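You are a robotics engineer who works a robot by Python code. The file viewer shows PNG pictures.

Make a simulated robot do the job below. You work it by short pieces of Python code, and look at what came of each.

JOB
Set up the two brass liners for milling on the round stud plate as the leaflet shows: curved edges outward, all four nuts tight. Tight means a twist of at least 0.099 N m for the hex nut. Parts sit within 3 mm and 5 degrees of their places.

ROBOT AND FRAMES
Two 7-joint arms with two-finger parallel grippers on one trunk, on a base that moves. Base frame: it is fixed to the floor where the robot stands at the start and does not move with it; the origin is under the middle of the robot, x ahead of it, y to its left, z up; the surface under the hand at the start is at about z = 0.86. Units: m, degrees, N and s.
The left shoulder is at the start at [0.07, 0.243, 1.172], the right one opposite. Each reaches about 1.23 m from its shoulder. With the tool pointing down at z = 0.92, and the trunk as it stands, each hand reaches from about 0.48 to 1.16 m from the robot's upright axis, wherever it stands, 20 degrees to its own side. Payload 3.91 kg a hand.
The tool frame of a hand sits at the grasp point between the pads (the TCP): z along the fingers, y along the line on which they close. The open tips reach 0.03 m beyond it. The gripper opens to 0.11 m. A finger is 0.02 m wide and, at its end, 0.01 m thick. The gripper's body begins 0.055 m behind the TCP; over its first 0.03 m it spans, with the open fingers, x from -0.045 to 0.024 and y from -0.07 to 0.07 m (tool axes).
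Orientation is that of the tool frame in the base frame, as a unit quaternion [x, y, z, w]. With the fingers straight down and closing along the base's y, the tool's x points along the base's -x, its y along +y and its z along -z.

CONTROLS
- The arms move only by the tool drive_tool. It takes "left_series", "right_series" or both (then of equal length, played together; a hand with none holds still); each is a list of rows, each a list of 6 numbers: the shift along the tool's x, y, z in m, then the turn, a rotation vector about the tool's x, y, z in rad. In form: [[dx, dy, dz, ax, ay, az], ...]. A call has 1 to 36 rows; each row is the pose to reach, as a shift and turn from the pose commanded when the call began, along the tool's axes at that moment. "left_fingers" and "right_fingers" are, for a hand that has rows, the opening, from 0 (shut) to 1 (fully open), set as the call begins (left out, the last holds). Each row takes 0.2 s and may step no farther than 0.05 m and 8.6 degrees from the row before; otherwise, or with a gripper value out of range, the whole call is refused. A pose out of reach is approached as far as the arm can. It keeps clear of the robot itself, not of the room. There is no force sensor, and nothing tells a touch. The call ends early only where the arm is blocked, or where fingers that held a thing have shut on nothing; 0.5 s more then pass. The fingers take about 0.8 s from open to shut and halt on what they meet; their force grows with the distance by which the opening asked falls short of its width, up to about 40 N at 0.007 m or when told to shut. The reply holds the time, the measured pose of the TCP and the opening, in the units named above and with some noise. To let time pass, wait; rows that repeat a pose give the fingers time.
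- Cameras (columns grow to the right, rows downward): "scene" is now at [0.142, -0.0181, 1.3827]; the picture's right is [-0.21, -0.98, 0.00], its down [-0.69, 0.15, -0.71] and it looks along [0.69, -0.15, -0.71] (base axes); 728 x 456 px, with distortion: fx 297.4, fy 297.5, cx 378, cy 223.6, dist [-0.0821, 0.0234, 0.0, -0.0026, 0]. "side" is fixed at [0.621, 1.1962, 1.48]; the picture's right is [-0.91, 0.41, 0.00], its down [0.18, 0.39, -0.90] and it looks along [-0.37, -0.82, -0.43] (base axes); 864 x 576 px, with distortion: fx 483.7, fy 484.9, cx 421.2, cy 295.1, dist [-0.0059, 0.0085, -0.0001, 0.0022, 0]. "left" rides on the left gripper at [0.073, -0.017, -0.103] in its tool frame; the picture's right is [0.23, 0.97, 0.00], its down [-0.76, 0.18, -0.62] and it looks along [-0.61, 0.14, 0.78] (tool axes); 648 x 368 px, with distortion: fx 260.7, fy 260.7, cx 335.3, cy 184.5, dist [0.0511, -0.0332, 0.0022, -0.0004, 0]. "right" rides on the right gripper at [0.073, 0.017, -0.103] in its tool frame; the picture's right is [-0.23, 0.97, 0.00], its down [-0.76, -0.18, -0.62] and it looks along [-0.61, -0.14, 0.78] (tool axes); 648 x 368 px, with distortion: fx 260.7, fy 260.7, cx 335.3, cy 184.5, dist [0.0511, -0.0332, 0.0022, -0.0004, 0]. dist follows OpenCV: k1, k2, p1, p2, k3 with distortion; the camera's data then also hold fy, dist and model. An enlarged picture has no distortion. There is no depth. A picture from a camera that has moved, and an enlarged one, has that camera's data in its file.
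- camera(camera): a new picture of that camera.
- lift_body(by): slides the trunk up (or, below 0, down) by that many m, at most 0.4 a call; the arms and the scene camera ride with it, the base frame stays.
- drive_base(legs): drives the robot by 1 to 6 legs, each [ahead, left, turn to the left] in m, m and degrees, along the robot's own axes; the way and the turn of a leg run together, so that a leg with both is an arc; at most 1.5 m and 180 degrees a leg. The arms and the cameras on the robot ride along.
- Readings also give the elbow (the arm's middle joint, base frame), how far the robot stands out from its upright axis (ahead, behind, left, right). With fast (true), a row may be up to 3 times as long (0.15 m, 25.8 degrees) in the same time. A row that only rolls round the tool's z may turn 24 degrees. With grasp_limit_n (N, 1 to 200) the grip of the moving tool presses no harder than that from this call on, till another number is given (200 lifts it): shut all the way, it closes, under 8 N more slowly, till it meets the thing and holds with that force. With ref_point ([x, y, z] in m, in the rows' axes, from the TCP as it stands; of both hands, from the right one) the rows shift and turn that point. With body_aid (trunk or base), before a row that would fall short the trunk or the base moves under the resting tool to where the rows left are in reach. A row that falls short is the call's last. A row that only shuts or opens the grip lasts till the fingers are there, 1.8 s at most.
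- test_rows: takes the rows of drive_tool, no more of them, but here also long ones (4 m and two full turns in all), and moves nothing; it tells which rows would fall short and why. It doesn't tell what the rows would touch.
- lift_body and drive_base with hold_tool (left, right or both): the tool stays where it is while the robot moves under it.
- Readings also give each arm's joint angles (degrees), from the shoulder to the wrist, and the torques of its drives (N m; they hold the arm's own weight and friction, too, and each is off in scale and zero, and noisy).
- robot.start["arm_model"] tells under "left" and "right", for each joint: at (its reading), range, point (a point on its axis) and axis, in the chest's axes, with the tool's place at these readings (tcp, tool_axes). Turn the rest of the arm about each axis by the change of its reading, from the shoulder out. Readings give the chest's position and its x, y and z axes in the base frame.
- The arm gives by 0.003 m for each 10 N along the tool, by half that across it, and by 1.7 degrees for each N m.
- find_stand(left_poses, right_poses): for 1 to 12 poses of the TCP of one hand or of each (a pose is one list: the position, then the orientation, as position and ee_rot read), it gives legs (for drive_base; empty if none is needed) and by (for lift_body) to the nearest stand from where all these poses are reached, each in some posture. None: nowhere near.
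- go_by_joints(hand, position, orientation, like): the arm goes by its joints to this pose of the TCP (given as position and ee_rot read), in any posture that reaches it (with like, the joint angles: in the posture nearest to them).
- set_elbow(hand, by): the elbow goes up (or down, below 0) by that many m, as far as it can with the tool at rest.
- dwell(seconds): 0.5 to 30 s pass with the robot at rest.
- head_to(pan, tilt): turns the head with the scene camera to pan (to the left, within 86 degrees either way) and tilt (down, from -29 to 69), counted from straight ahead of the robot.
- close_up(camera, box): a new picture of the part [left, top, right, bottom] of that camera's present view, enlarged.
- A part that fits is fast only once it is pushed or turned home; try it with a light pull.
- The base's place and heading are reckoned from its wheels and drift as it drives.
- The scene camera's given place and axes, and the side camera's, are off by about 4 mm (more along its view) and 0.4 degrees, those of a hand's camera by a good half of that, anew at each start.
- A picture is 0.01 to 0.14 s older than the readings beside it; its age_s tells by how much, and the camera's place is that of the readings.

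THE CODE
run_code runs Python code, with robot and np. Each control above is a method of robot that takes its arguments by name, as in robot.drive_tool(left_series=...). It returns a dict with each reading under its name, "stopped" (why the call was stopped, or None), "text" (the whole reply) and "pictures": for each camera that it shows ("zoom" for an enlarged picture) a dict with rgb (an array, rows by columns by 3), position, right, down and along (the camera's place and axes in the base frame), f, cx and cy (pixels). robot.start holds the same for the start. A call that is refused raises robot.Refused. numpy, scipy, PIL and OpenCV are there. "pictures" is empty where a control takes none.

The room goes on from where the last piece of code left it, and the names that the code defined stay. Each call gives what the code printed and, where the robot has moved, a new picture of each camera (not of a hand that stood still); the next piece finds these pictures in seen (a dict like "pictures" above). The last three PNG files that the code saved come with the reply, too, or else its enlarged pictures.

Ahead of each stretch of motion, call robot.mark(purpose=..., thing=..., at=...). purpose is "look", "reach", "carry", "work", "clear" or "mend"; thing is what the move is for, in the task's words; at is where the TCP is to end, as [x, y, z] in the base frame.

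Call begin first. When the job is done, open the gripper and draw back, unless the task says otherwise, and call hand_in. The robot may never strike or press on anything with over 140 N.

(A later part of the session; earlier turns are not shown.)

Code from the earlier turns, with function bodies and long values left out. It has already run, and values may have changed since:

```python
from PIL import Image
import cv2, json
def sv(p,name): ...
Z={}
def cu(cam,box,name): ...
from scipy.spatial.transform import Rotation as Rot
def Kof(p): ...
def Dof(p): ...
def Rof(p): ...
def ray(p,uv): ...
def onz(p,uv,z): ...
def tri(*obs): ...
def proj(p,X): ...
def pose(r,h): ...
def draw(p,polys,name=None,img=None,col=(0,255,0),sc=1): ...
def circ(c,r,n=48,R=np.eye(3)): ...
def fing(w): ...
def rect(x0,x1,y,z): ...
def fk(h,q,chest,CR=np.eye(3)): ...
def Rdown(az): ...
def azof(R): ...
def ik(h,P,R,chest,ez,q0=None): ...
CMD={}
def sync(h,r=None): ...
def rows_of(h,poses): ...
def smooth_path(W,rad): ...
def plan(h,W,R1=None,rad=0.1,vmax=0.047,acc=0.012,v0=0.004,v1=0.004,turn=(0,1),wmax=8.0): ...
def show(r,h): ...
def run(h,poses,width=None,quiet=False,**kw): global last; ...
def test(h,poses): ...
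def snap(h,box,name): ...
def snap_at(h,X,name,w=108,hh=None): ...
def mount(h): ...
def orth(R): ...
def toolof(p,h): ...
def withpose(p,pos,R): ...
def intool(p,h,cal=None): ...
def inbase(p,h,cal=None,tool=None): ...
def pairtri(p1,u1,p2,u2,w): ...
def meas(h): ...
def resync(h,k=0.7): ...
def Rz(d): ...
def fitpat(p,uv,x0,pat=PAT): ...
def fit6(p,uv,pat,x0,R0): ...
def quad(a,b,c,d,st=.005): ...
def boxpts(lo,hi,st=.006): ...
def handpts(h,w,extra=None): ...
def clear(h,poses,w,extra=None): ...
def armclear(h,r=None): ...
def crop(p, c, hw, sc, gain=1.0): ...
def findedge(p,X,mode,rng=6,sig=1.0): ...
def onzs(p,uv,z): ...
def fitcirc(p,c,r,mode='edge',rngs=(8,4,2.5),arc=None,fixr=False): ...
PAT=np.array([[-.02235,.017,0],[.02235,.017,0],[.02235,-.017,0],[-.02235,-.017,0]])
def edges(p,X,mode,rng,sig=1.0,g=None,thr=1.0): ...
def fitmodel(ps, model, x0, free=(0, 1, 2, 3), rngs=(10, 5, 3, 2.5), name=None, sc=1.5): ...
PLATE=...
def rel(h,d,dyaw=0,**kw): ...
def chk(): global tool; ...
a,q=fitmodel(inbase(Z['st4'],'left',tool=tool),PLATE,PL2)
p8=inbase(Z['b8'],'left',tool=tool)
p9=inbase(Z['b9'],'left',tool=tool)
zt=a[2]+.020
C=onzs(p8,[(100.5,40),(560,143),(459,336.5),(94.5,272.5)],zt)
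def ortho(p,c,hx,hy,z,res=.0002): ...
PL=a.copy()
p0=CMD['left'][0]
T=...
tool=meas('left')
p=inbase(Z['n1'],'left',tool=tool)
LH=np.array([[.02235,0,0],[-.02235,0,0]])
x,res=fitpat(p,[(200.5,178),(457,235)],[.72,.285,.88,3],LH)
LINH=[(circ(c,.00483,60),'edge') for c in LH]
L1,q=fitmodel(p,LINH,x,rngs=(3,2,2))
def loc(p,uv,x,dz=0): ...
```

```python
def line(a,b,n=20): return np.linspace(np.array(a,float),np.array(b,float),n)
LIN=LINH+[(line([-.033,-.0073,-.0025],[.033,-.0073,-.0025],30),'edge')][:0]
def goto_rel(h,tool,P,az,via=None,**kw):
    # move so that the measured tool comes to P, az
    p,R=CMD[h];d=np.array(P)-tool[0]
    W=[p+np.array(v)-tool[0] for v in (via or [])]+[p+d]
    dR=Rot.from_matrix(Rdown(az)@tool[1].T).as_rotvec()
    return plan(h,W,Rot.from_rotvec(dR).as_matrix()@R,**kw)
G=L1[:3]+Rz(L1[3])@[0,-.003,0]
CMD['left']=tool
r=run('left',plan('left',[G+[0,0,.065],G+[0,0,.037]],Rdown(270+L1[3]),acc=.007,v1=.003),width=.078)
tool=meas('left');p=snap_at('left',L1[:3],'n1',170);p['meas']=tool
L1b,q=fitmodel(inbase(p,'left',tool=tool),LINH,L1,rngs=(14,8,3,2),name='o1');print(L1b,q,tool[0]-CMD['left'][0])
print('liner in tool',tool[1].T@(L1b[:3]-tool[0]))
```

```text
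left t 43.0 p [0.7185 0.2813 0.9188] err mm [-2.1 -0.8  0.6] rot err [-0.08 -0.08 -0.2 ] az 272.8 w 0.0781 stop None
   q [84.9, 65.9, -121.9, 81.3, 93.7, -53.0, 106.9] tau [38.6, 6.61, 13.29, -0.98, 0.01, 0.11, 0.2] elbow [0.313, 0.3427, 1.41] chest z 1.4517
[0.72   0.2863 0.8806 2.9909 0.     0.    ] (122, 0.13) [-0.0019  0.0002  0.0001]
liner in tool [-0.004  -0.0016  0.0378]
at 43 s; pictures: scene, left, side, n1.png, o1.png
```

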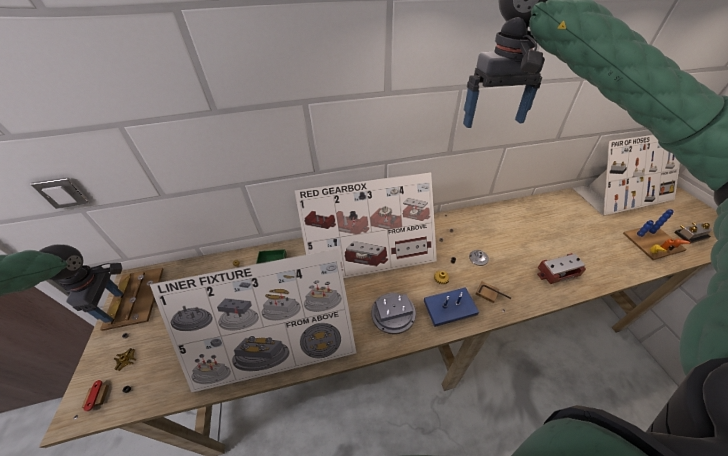

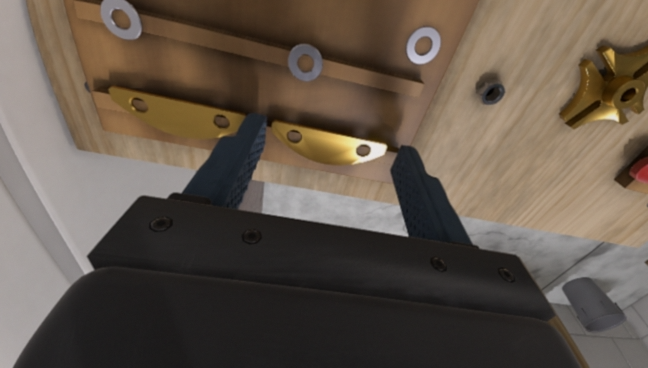

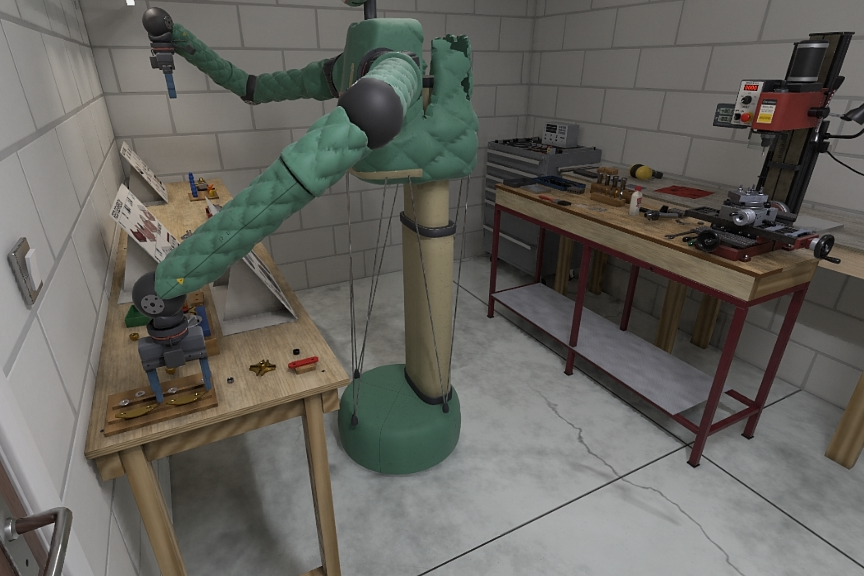

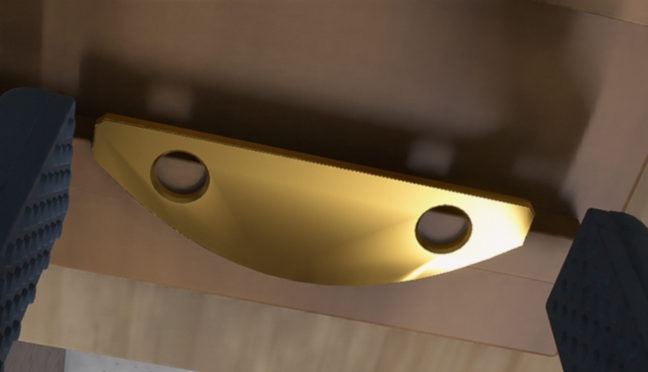

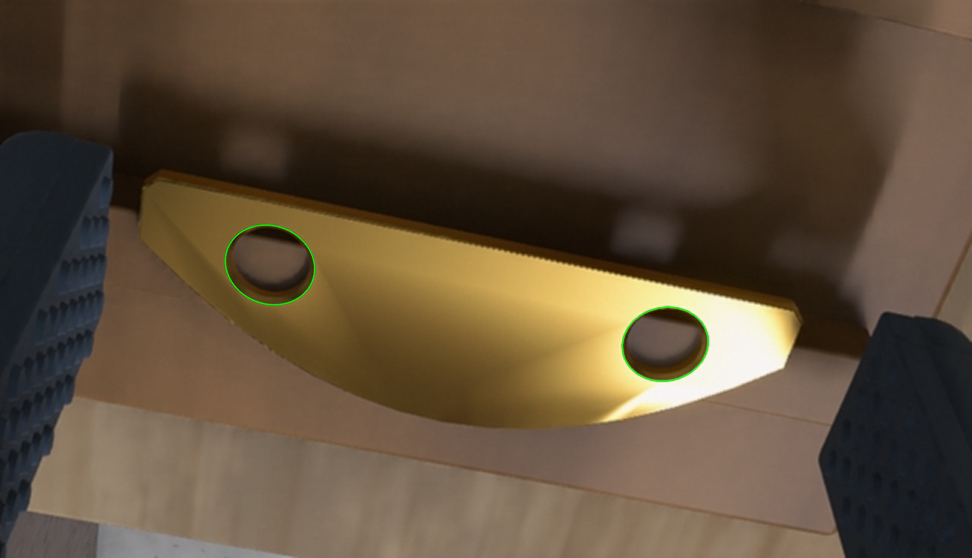

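```python
FO=[]  # (picture, uv, side, near/far, width)
a_=snap('left',[150,95,258,157],'t');b_=snap('left',[400,135,508,197],'t')
FO+=[(a_,(515.5,86),-1,0,.1101),(b_,(166,88),1,0,.1101),(a_,(515.5,274),-1,1,.1101),(b_,(85,239),1,1,.1101)]
snap('left',[200,100,308,162],'lf1');snap('left',[360,130,468,192],'lf2')
f1,f2=intool(Z['lf1'],'left'),intool(Z['lf2'],'left')
def br(p,g=2.): q=dict(p);q['rgb']=np.clip(p['rgb']*float(g),0,255).astype(np.uint8);return q
Image.fromarray(np.vstack([draw(br(f),fing(.0781+.0014),sc=1.5) for f in(f1,f2)])).save('m1.png')
for n,X in dict(n2b=[.81,.288,.88],w1b=[.687,.218,.87],w2b=[.745,.241,.878],w4b=[.832,.245,.878],nAb=[.634,.23,.867]).items():
    snap_at('left',X,n,108 if n!='n2b' else 160);Z[n]['meas']=tool
Image.fromarray(np.vstack([np.hstack([Z[a]['rgb'][:360],Z[b]['rgb'][:360]]) for a,b in[('w4b','nAb'),('w1b','w2b')]])).save('m2.png')
Image.fromarray(np.vstack([draw(br(f),fing(.0781+.0014),sc=1.5) for f in(f1,f2)])).save('m1.png')
Image.fromarray(np.vstack([draw(br(f),[],sc=1.5) for f in(f1,f2)])).save('m3.png')
```

```text
at 43 s; pictures: m2.png, m1.png, m3.png
```

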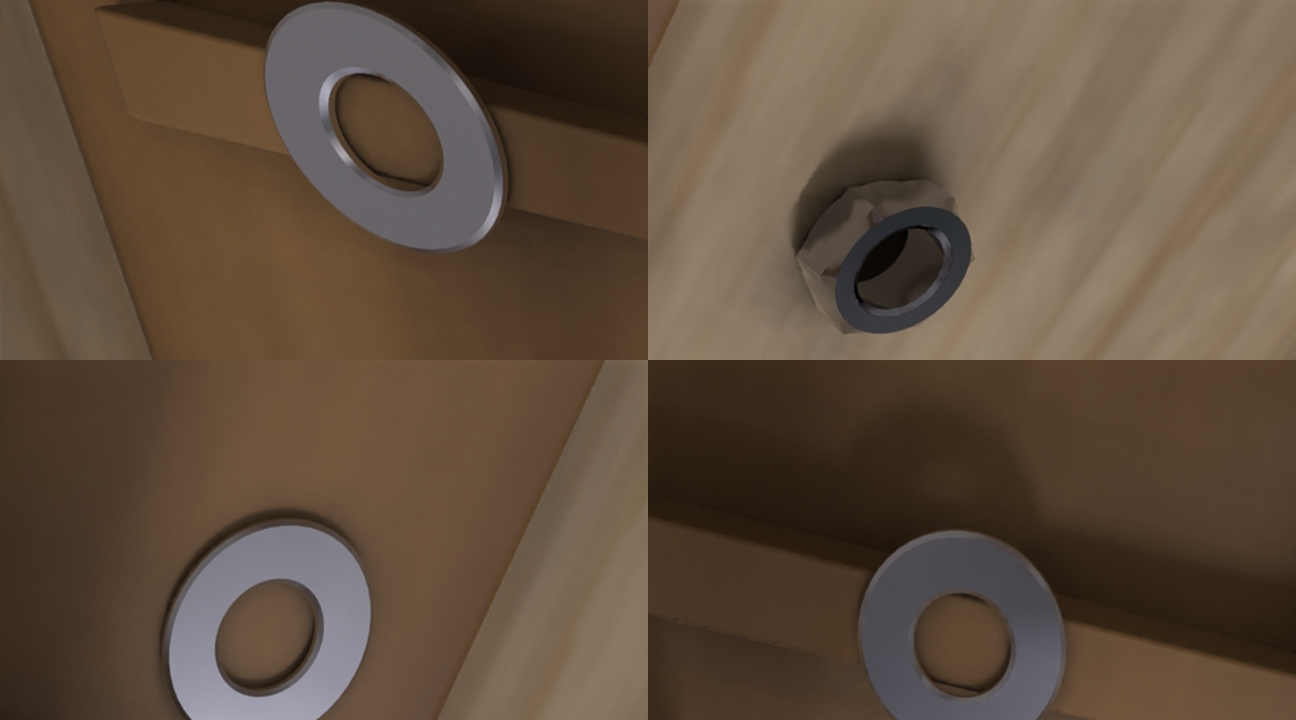

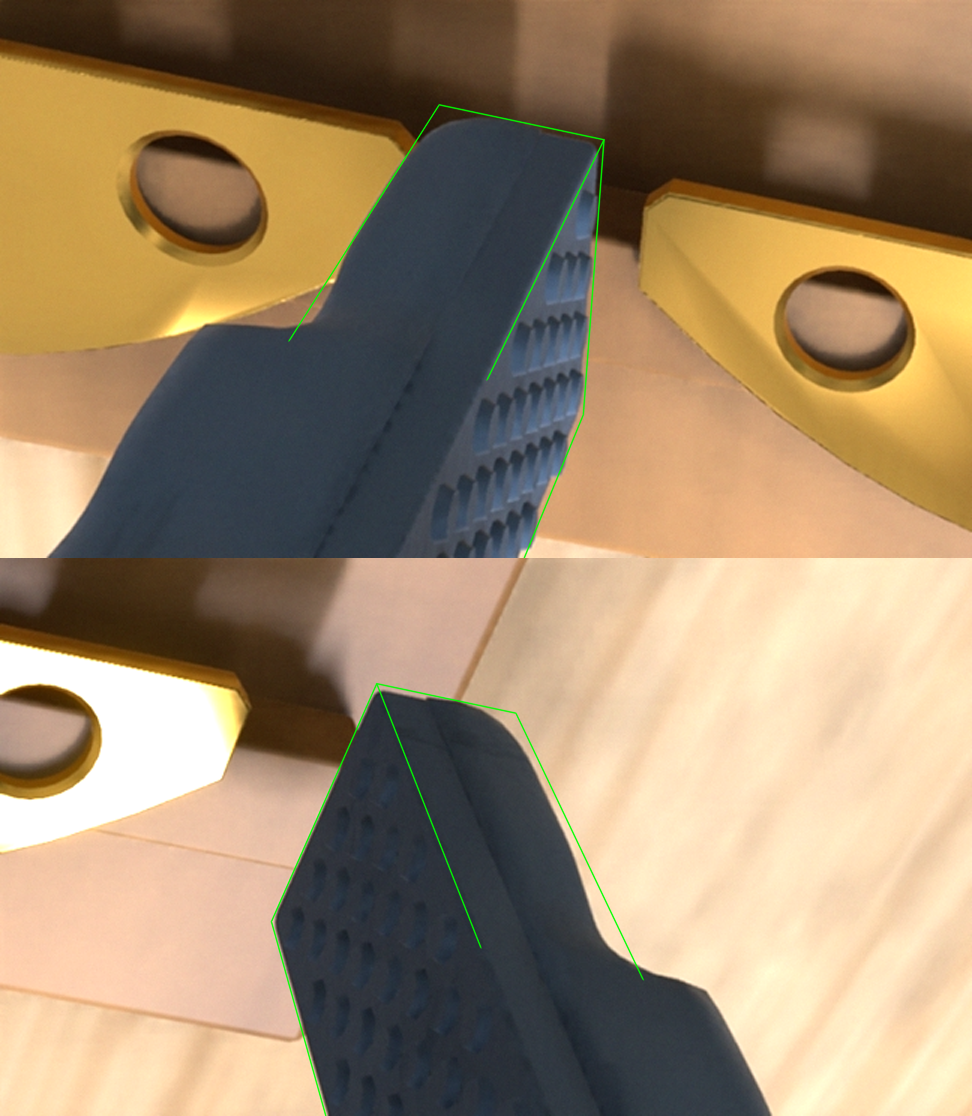

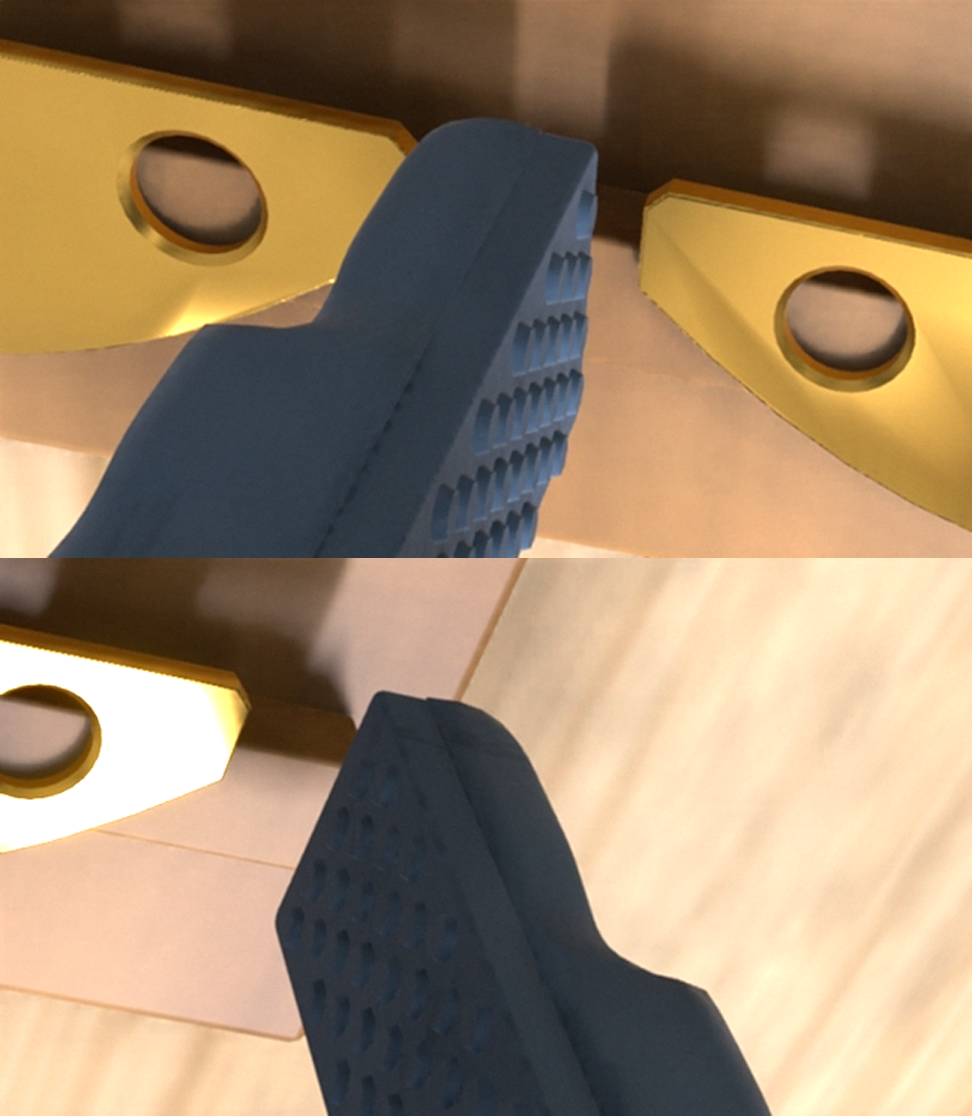

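```python
def steps(h,d,zs,dyaw=0):
    # the lateral part is made early, then the tool goes on straight down
    p,R=CMD[h];d=np.array(d);return [(p+np.r_[d[:2]*min(1,f/zs[0]*.7),d[2]*f],Rz(dyaw)@R) for f in zs]
def linfit(x0,name='o1'):
    global tool
    tool=meas('left');p=snap_at('left',x0[:3],'n1',170)
    x,q=fitmodel(inbase(p,'left',tool=tool),LINH,x0,rngs=(14,8,3,2),name=name);t=tool[1].T@(x[:3]-tool[0]);print('liner',x,q,'in tool',t);return x,t
G=L1b[:3]+Rz(L1b[3])@[0,-.003,0]+[0,0,.0275]
r=run('left',steps('left',G-tool[0],(.3,.6,.85,1),L1b[3]+270-azof(tool[1])))
x,t=linfit(L1b)
if t[2]<.0283 and abs(t[1])<.0015:
    r=run('left',[CMD['left']],width=.05)
    x,t=linfit(x)
```

```text
left t 44.1 p [0.7211 0.2859 0.9085] err mm [-1.   2.8  0.5] rot err [ 0.16  0.   -0.09] az 273.1 w 0.0781 stop None
   q [83.8, 65.2, -121.7, 80.0, 94.0, -52.4, 106.8] tau [38.46, 6.89, 13.25, -1.58, 0.16, 0.13, 0.19] elbow [0.317, 0.3372, 1.4022] chest z 1.4517
liner [0.7206 0.2863 0.8806 2.9801 0.     0.    ] (122, 0.14) in tool [-0.0016  0.0004  0.0275]
left t 44.9 p [0.7211 0.2824 0.9079] err mm [-1.  -0.7 -0.1] rot err [ 0.   -0.   -0.09] az 273.1 w 0.0724 stop None
   q [83.7, 65.2, -121.7, 80.1, 94.0, -52.4, 106.8] tau [38.07, 7.79, 12.73, -1.05, 0.11, 0.03, 0.11] elbow [0.317, 0.3372, 1.4022] chest z 1.4517
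liner [0.7213 0.2861 0.8802 3.0745 0.     0.    ] (122, 0.13) in tool [-0.0027 -0.0002  0.0273]
at 45 s; pictures: scene, left, side, n1.png, o1.png
```

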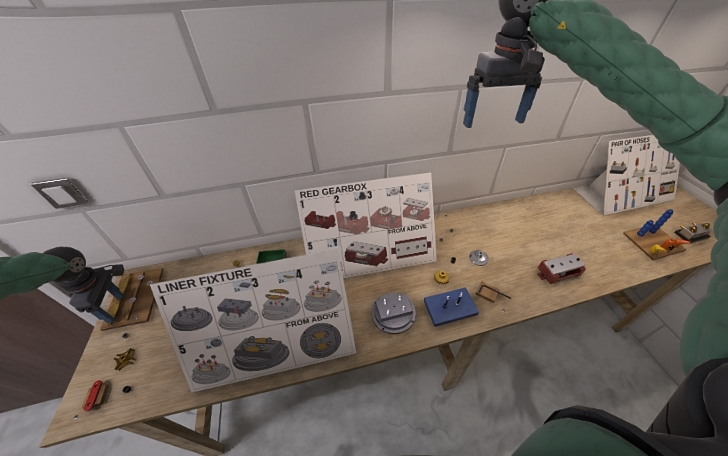

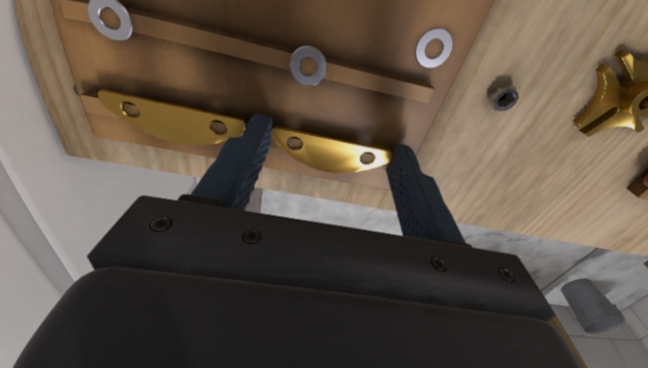

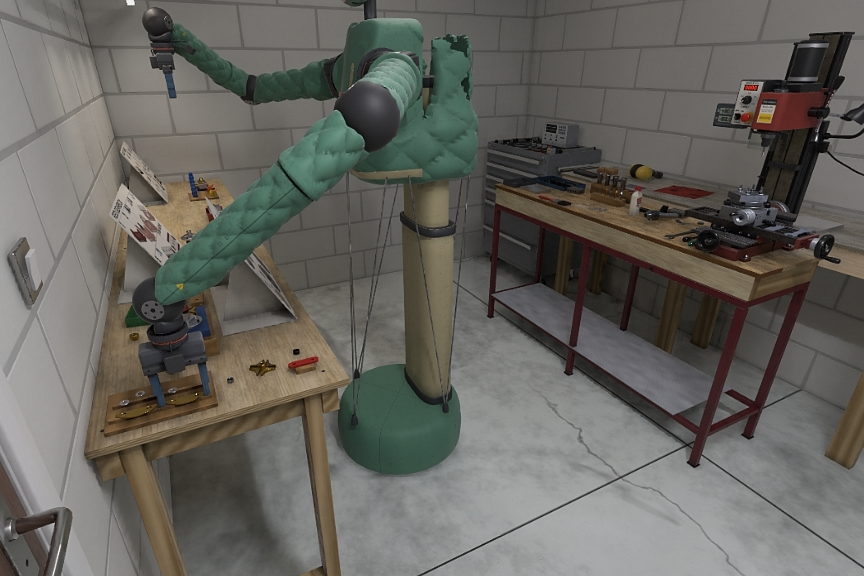

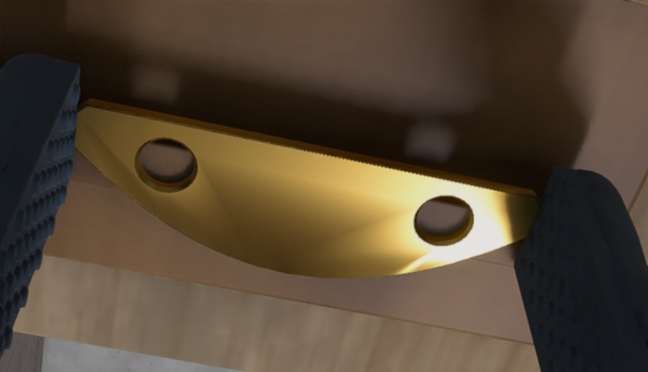

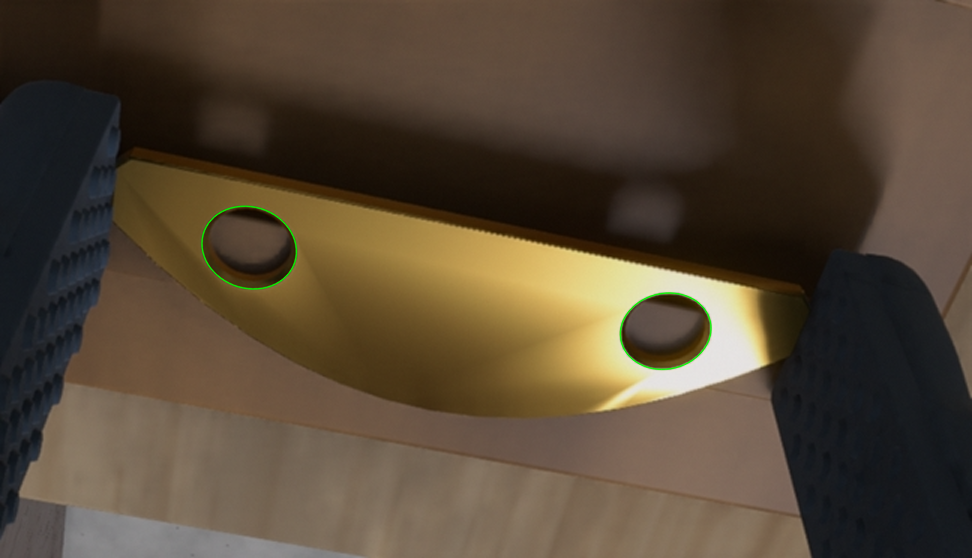

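```python
def plate_pt(v,P=None): P=PL if P is None else P; return P[:3]+Rz(P[3])@np.array(v)
tgt=plate_pt([0,-.017,.0225])-Rdown(183.1)@t;print(tgt)
robot.mark(purpose='carry',thing='first brass liner',at=tgt.tolist())
def to_plate(tgt,az,z=1.01):
    p0=CMD['left'][0]
    return plan('left',[p0+[0,0,.05],[p0[0]-.02,p0[1]-.01,1.225],[tgt[0]-.005,-.55,1.225],[tgt[0],tgt[1],z]],Rdown(az),rad=[.03,.2,.13],turn=(0.08,0.88),acc=.012)
T=to_plate(tgt,183.1);print(len(T),test('left',T),clear('left',T,.073))
r=run('left',T);print(armclear('left'))
def platefit(h='left',name='o2',w=230):
    global tool
    tool=meas(h);az=azof(tool[1]);c=PL[:3]+Rz(az)@[.04,0,0]
    p=snap_at(h,c,'pl',w)
    a,q=fitmodel(inbase(p,h,tool=tool),PLATE,PL,rngs=(14,8,4,2.5),name=name);print('plate',a,q);return a
a=platefit(w=180)
x,t=linfit(np.r_[tool[0]+tool[1]@t,273.1])
```

```text
[ 0.5736 -0.5347  0.9318]
31 every row is in reach {'leaf': (69, [0.574, -0.535, 1.01])}
left t 52.2 p [ 0.5712 -0.5341  1.0073] err mm [-2.4  0.6 -2.7] rot err [ 0.45  0.24 -0.12] az 183.0 w 0.0724 stop None
   q [87.9, 9.5, -115.9, 107.6, 78.8, -66.0, 103.6] tau [49.82, 1.74, 15.4, 3.2, 0.16, -0.04, 0.15] elbow [0.6045, -0.0809, 1.4149] chest z 1.4496
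{'leaf': 133, 'red': 300, 'geneva': 416, 'wall': 284, 'blue': 300}
plate [ 0.5593 -0.5356  0.8825 93.1511  0.      0.    ] (178, 0.12)
liner [  0.5747  -0.5336   0.9797 272.7993   0.       0.    ] (114, 0.37) in tool [-0.003  -0.0001  0.0277]
at 52 s; pictures: scene, left, side, o2.png, n1.png, o1.png
```

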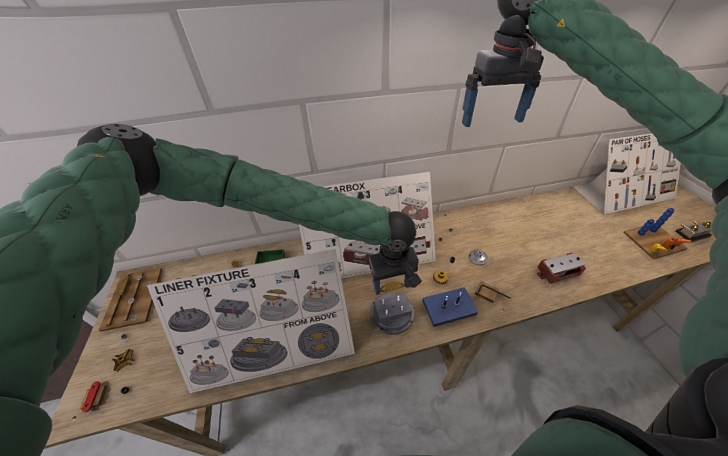

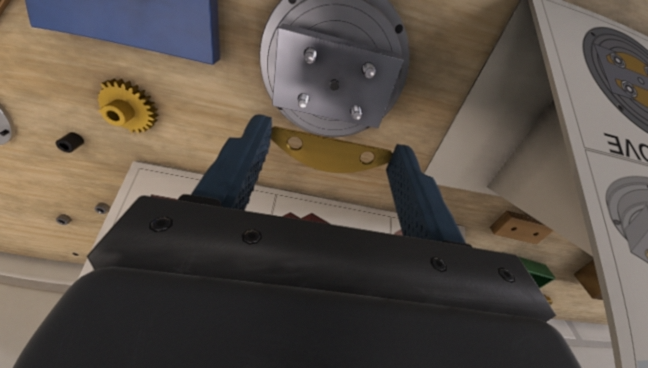

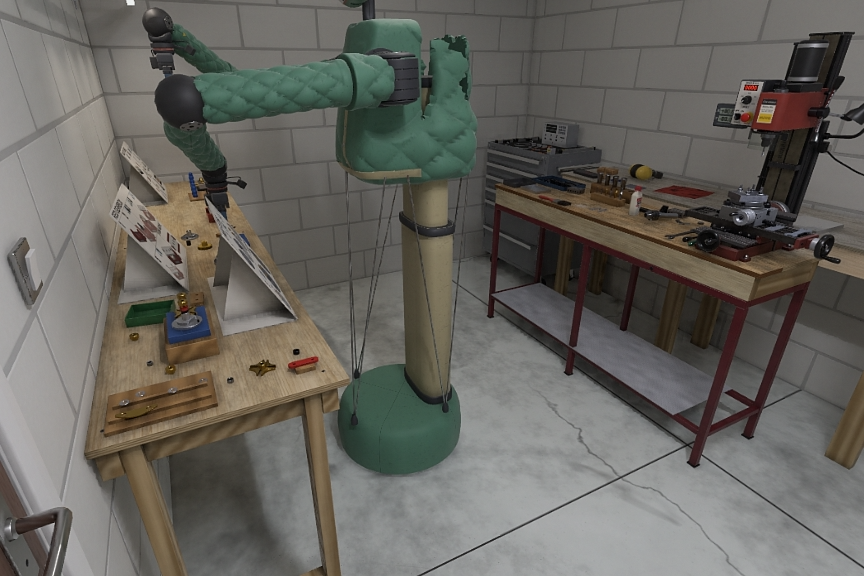

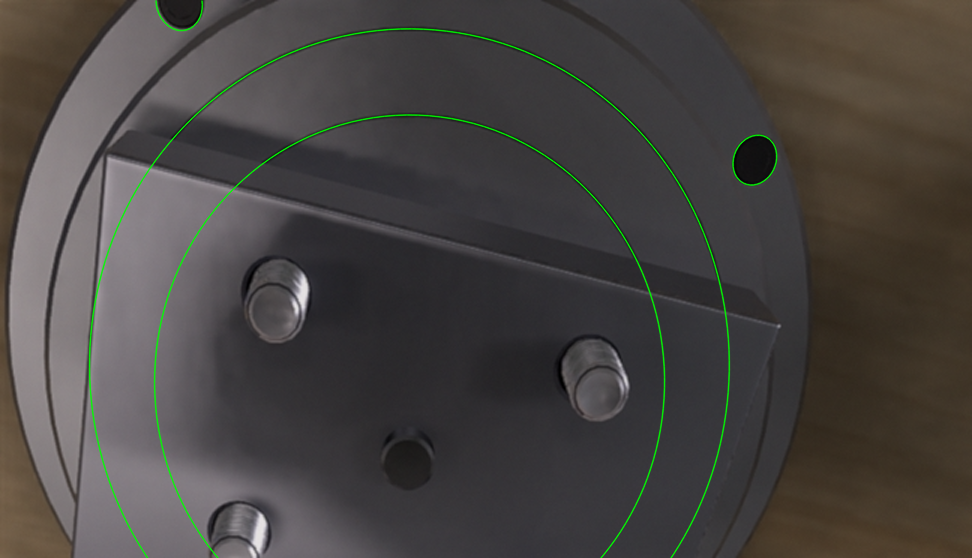

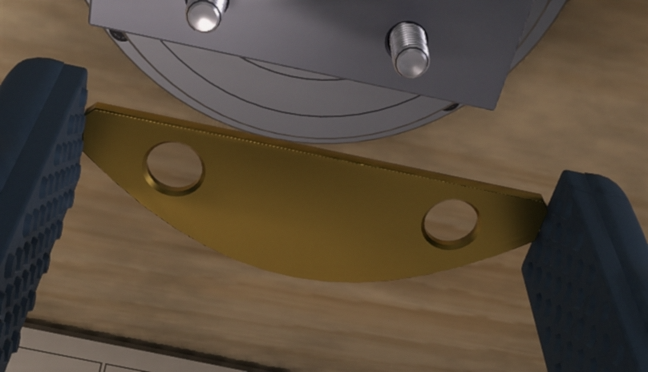

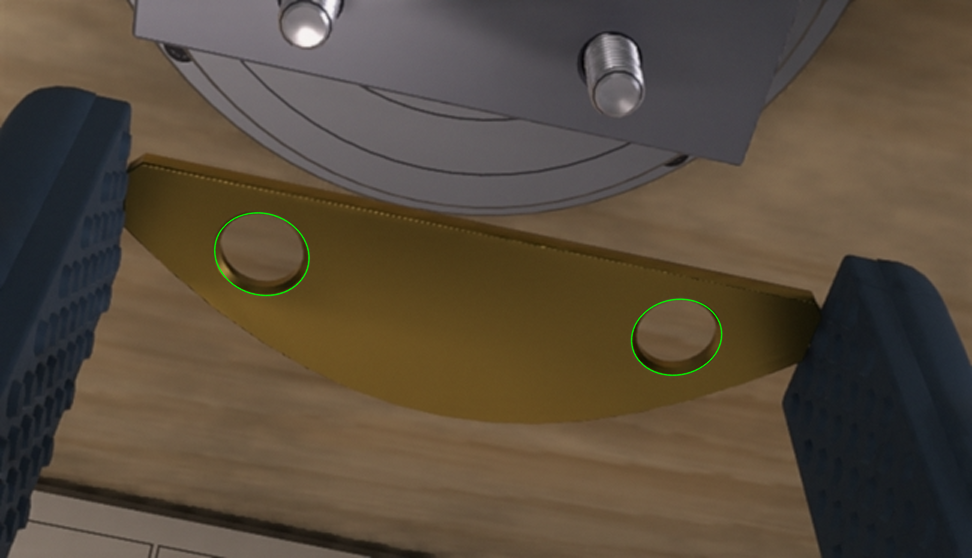

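```python
t=np.array([-.0028,-.0002,.0274])
resync('left',0.8)
tgt=plate_pt([0,-.017,.0323+.004+.0025],a)-Rdown(183.1)@t
r=run('left',plan('left',[tgt+[0,0,.025],tgt],Rdown(183.1),acc=.007,v1=.002));print(armclear('left'))
a=platefit()
x,t2=linfit(np.r_[tool[0]+tool[1]@t,273.1])
TIPS=[(circ(c+[0,0,.0323-.0006],.00352,50),'line') for c in PAT]
p=inbase(snap_at('left',plate_pt([0,-.002,.0323],a),'tp',150),'left',tool=tool)
a2,q=fitmodel(p,TIPS,a,rngs=(4,3,2),name='o3');print('tips',a2,q)
print('offset',plate_pt([0,-.017,.0323],a)-(tool[0]+tool[1]@t),plate_pt([0,-.017,.0323],a2)-(tool[0]+tool[1]@t))
```

```text
left t 53.8 p [ 0.5744 -0.5345  0.9466] err mm [ 0.9  0.2 -2.1] rot err [-0.11 -0.12 -0.12] az 183.0 w 0.0724 stop None
   q [83.9, 8.5, -118.4, 104.0, 75.0, -63.2, 103.2] tau [49.51, 1.81, 14.76, 4.07, 0.02, 0.09, 0.19] elbow [0.6035, -0.0875, 1.374] chest z 1.4495
{'leaf': 85, 'red': 269, 'geneva': 378, 'wall': 287, 'blue': 250}
plate [ 0.5598 -0.5359  0.8809 93.1402  0.      0.    ] (182, 0.18)
liner [  0.5775  -0.5344   0.9195 273.1229   0.       0.    ] (115, 0.36) in tool [-0.0029 -0.0002  0.0275]
tips [ 0.5596 -0.536   0.8819 92.6896  0.      0.    ] (129, 0.61)
offset [-0.0006 -0.0005 -0.0064] [-0.0008 -0.0008 -0.0054]
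at 54 s; pictures: scene, left, side, o1.png, tp.png, o3.png
```

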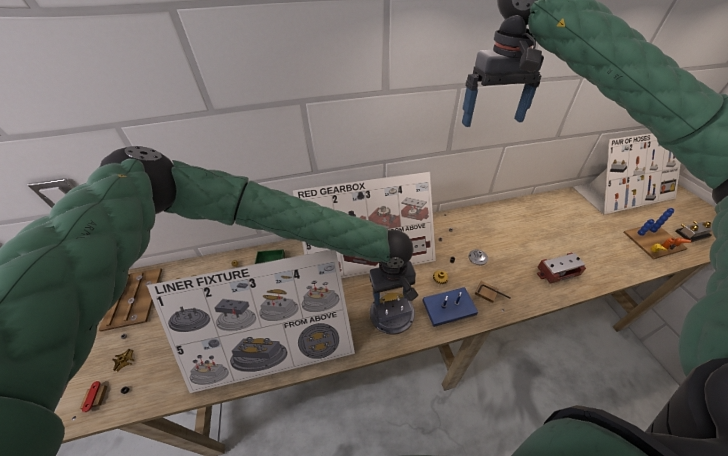

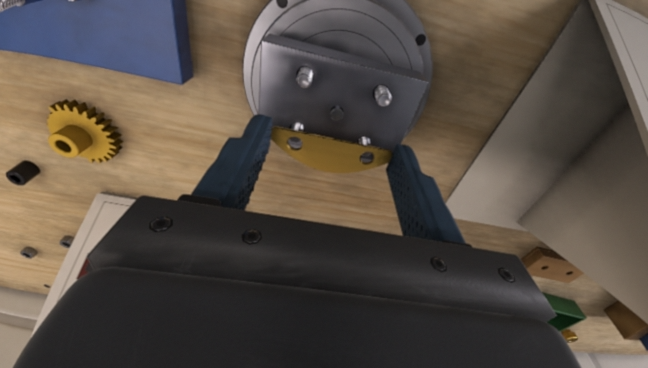

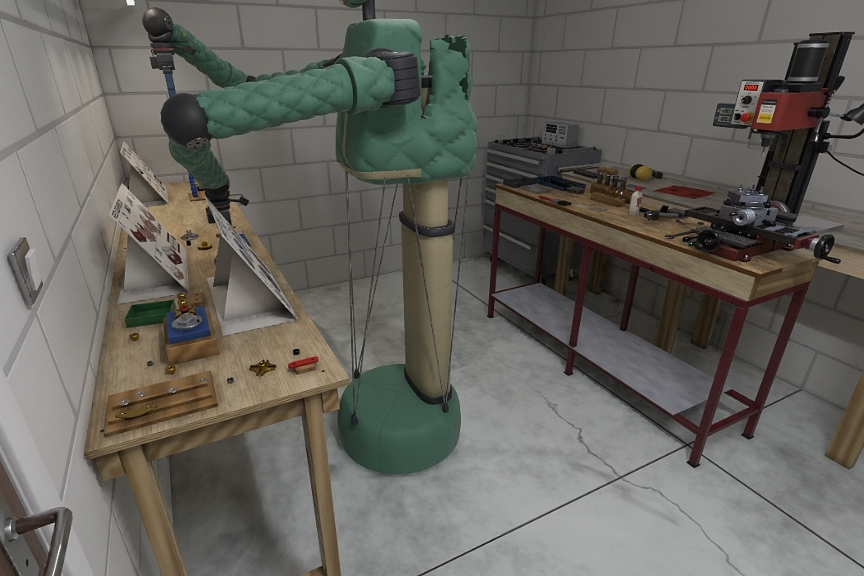

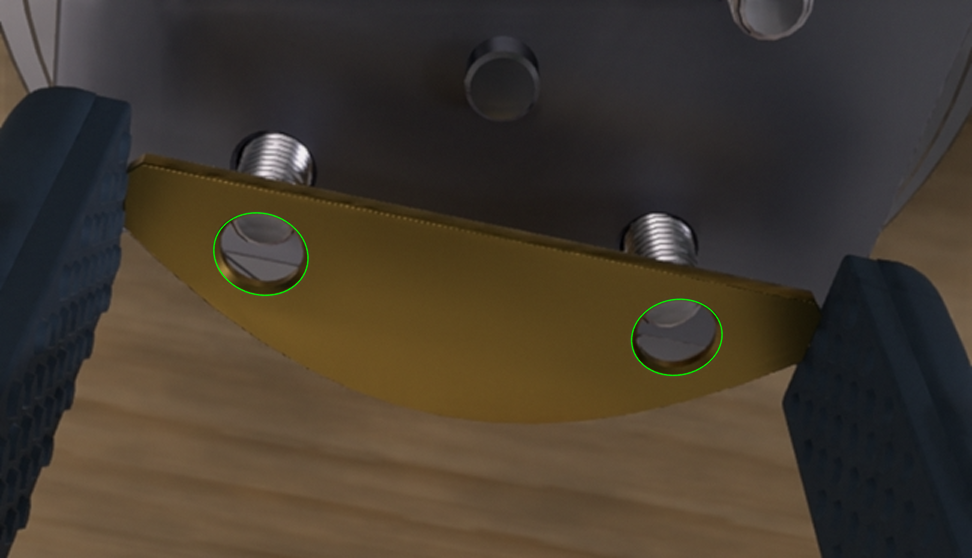

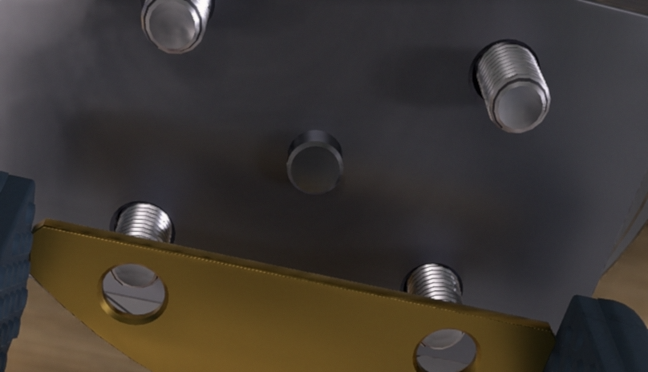

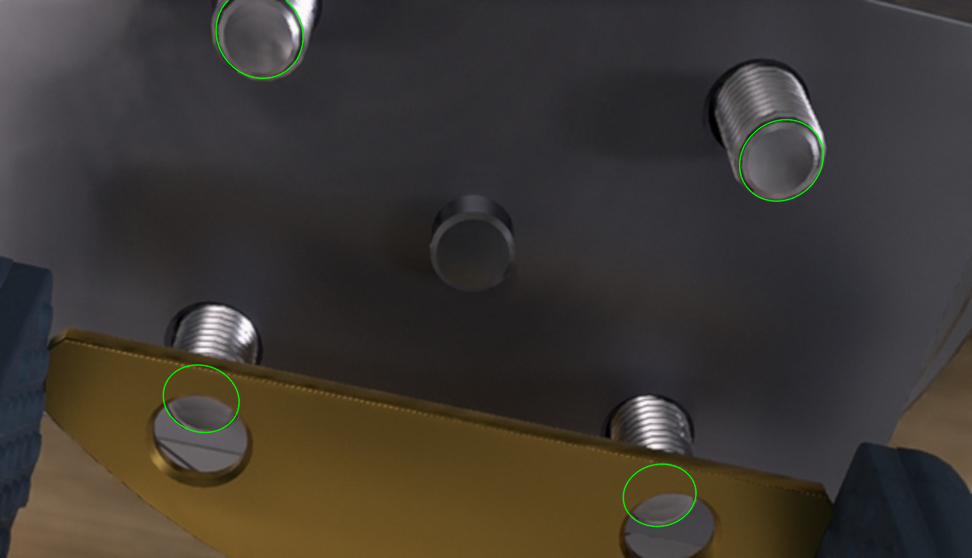

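```python
d=plate_pt([0,-.017,.0323],a)-(tool[0]+tool[1]@t)
p,R=CMD['left']
r=run('left',[(p+np.r_[d[:2],-z],R) for z in(.0015,.003,.005,.0075)])
a=platefit();x,t2=linfit(np.r_[tool[0]+tool[1]@t,273.1])
d=plate_pt([0,-.017,.0225],a)-(tool[0]+tool[1]@t);print(d)
if d[2]>-.0105 and np.linalg.norm(d[:2])<.001 and abs(t2[0]-t[0])<.0015:
    p,R=CMD['left']
    r=run('left',[(p+np.r_[d[:2]*.5,d[2]*f],R) for f in(.35,.7,.92,1.0)]);print(armclear('left'))
    a=platefit();x,t2=linfit(np.r_[tool[0]+tool[1]@t,273.1])
    print(plate_pt([0,-.017,.0225],a)-(tool[0]+tool[1]@t))
```

```text
left t 54.9 p [ 0.5731 -0.5356  0.9396] err mm [ 0.3 -0.4 -1.6] rot err [ 0.01 -0.23 -0.01] az 183.1 w 0.0724 stop None
   q [83.3, 8.3, -118.6, 103.5, 74.4, -63.1, 103.3] tau [48.17, 0.48, 14.26, 4.99, 0.35, 0.33, 0.15] elbow [0.6023, -0.0913, 1.371] chest z 1.4495
plate [ 0.5589 -0.5359  0.8813 93.199   0.      0.    ] (182, 0.24)
liner [  0.5764  -0.5349   0.911  272.233    0.       0.    ] (100, 0.51) in tool [-0.0035  0.0003  0.0293]
[ 0.0001  0.0005 -0.0091]
left t 55.8 p [ 0.5732 -0.535   0.9315] err mm [ 0.3 -0.  -0.7] rot err [ 0.01 -0.23 -0.01] az 183.1 w 0.0724 stop None
   q [82.6, 8.1, -118.9, 102.9, 73.8, -62.9, 103.2] tau [45.09, -0.91, 12.83, 5.17, 0.55, 0.32, 0.16] elbow [0.6019, -0.0942, 1.3648] chest z 1.4496
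{'leaf': 73, 'red': 262, 'geneva': 367, 'wall': 289, 'blue': 236}
plate [ 0.5598 -0.5357  0.8811 93.134   0.      0.    ] (181, 0.27)
liner [  0.5765  -0.5352   0.9044 273.056    0.       0.    ] (109, 0.3) in tool [-0.0027 -0.0002  0.0272]
[ 0.0002  0.0004 -0.0005]
at 56 s; pictures: scene, left, side, o2.png, n1.png, o1.png
```

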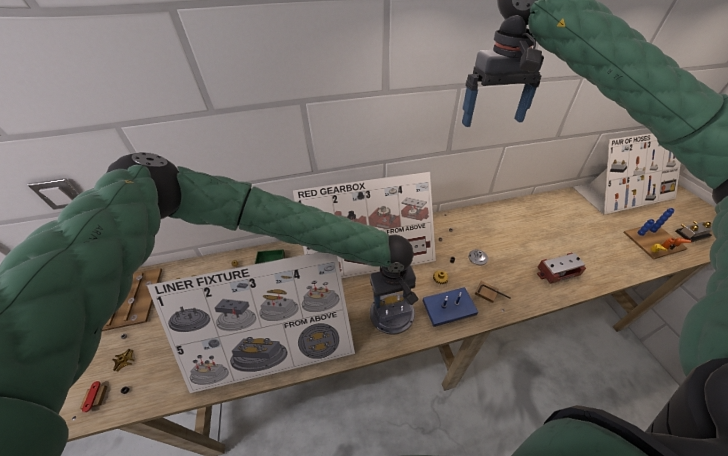

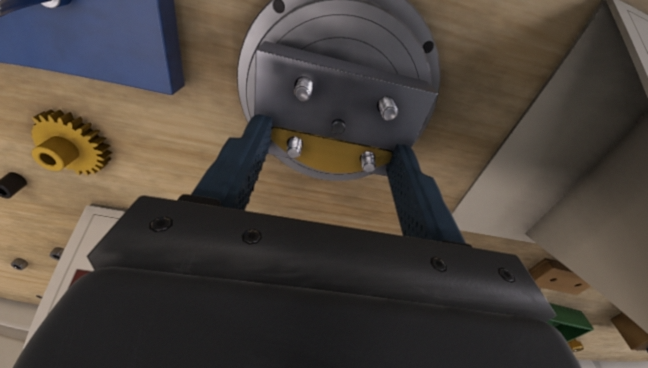

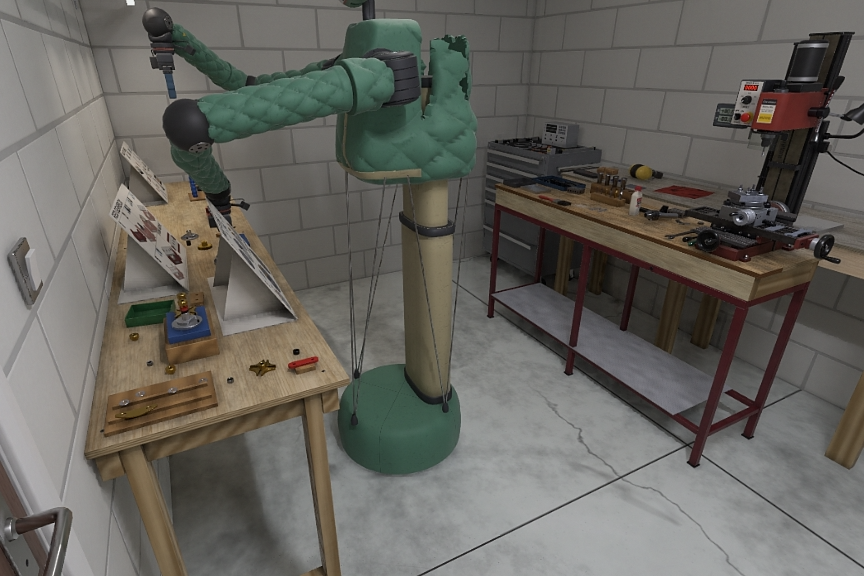

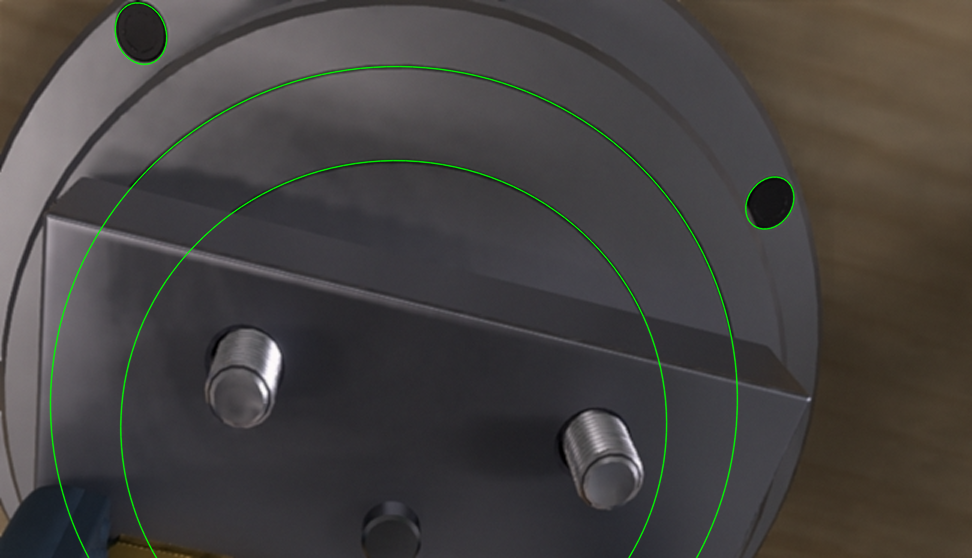

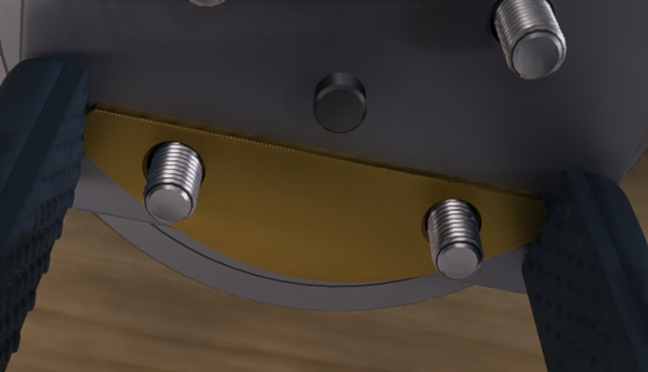

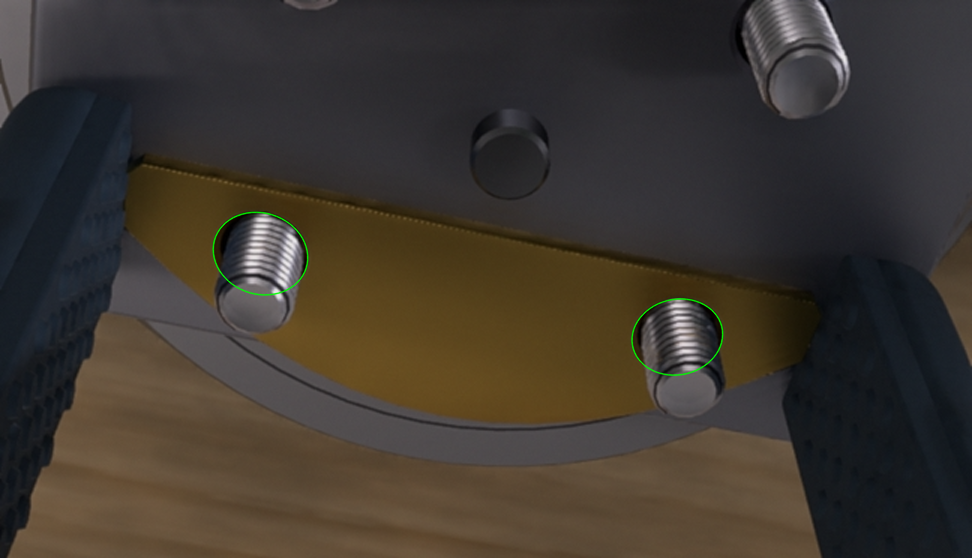

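```python
robot.mark(purpose='clear',thing='first brass liner',at=[0.573,-0.535,0.98])
r=run('left',[CMD['left']],width=.081)
L2,q=fitmodel(inbase(Z['n2b'],'left',tool=Z['n2b']['meas']),LINH,np.r_[L1b[:3]+Rz(3)@[.088,0,0],3],rngs=(14,8,3,2),name='o1');print(L2,q)
cu('side',[0,225,110,315],'sw1');cu('scene',[10,160,130,235],'sw2');
```

```text
left t 56.6 p [ 0.5729 -0.5362  0.9314] err mm [ 0.  -1.2 -0.8] rot err [ 0.   -0.11 -0.01] az 183.1 w 0.0809 stop None
   q [82.6, 8.1, -118.8, 102.8, 74.0, -62.9, 103.1] tau [46.45, 0.97, 13.01, 3.31, 0.15, 0.31, 0.17] elbow [0.6033, -0.0929, 1.3649] chest z 1.4511
[0.8089 0.2925 0.878  2.9771 0.     0.    ] (98, 0.44)
at 57 s; pictures: scene, left, side, o1.png, sw1.png, sw2.png
```

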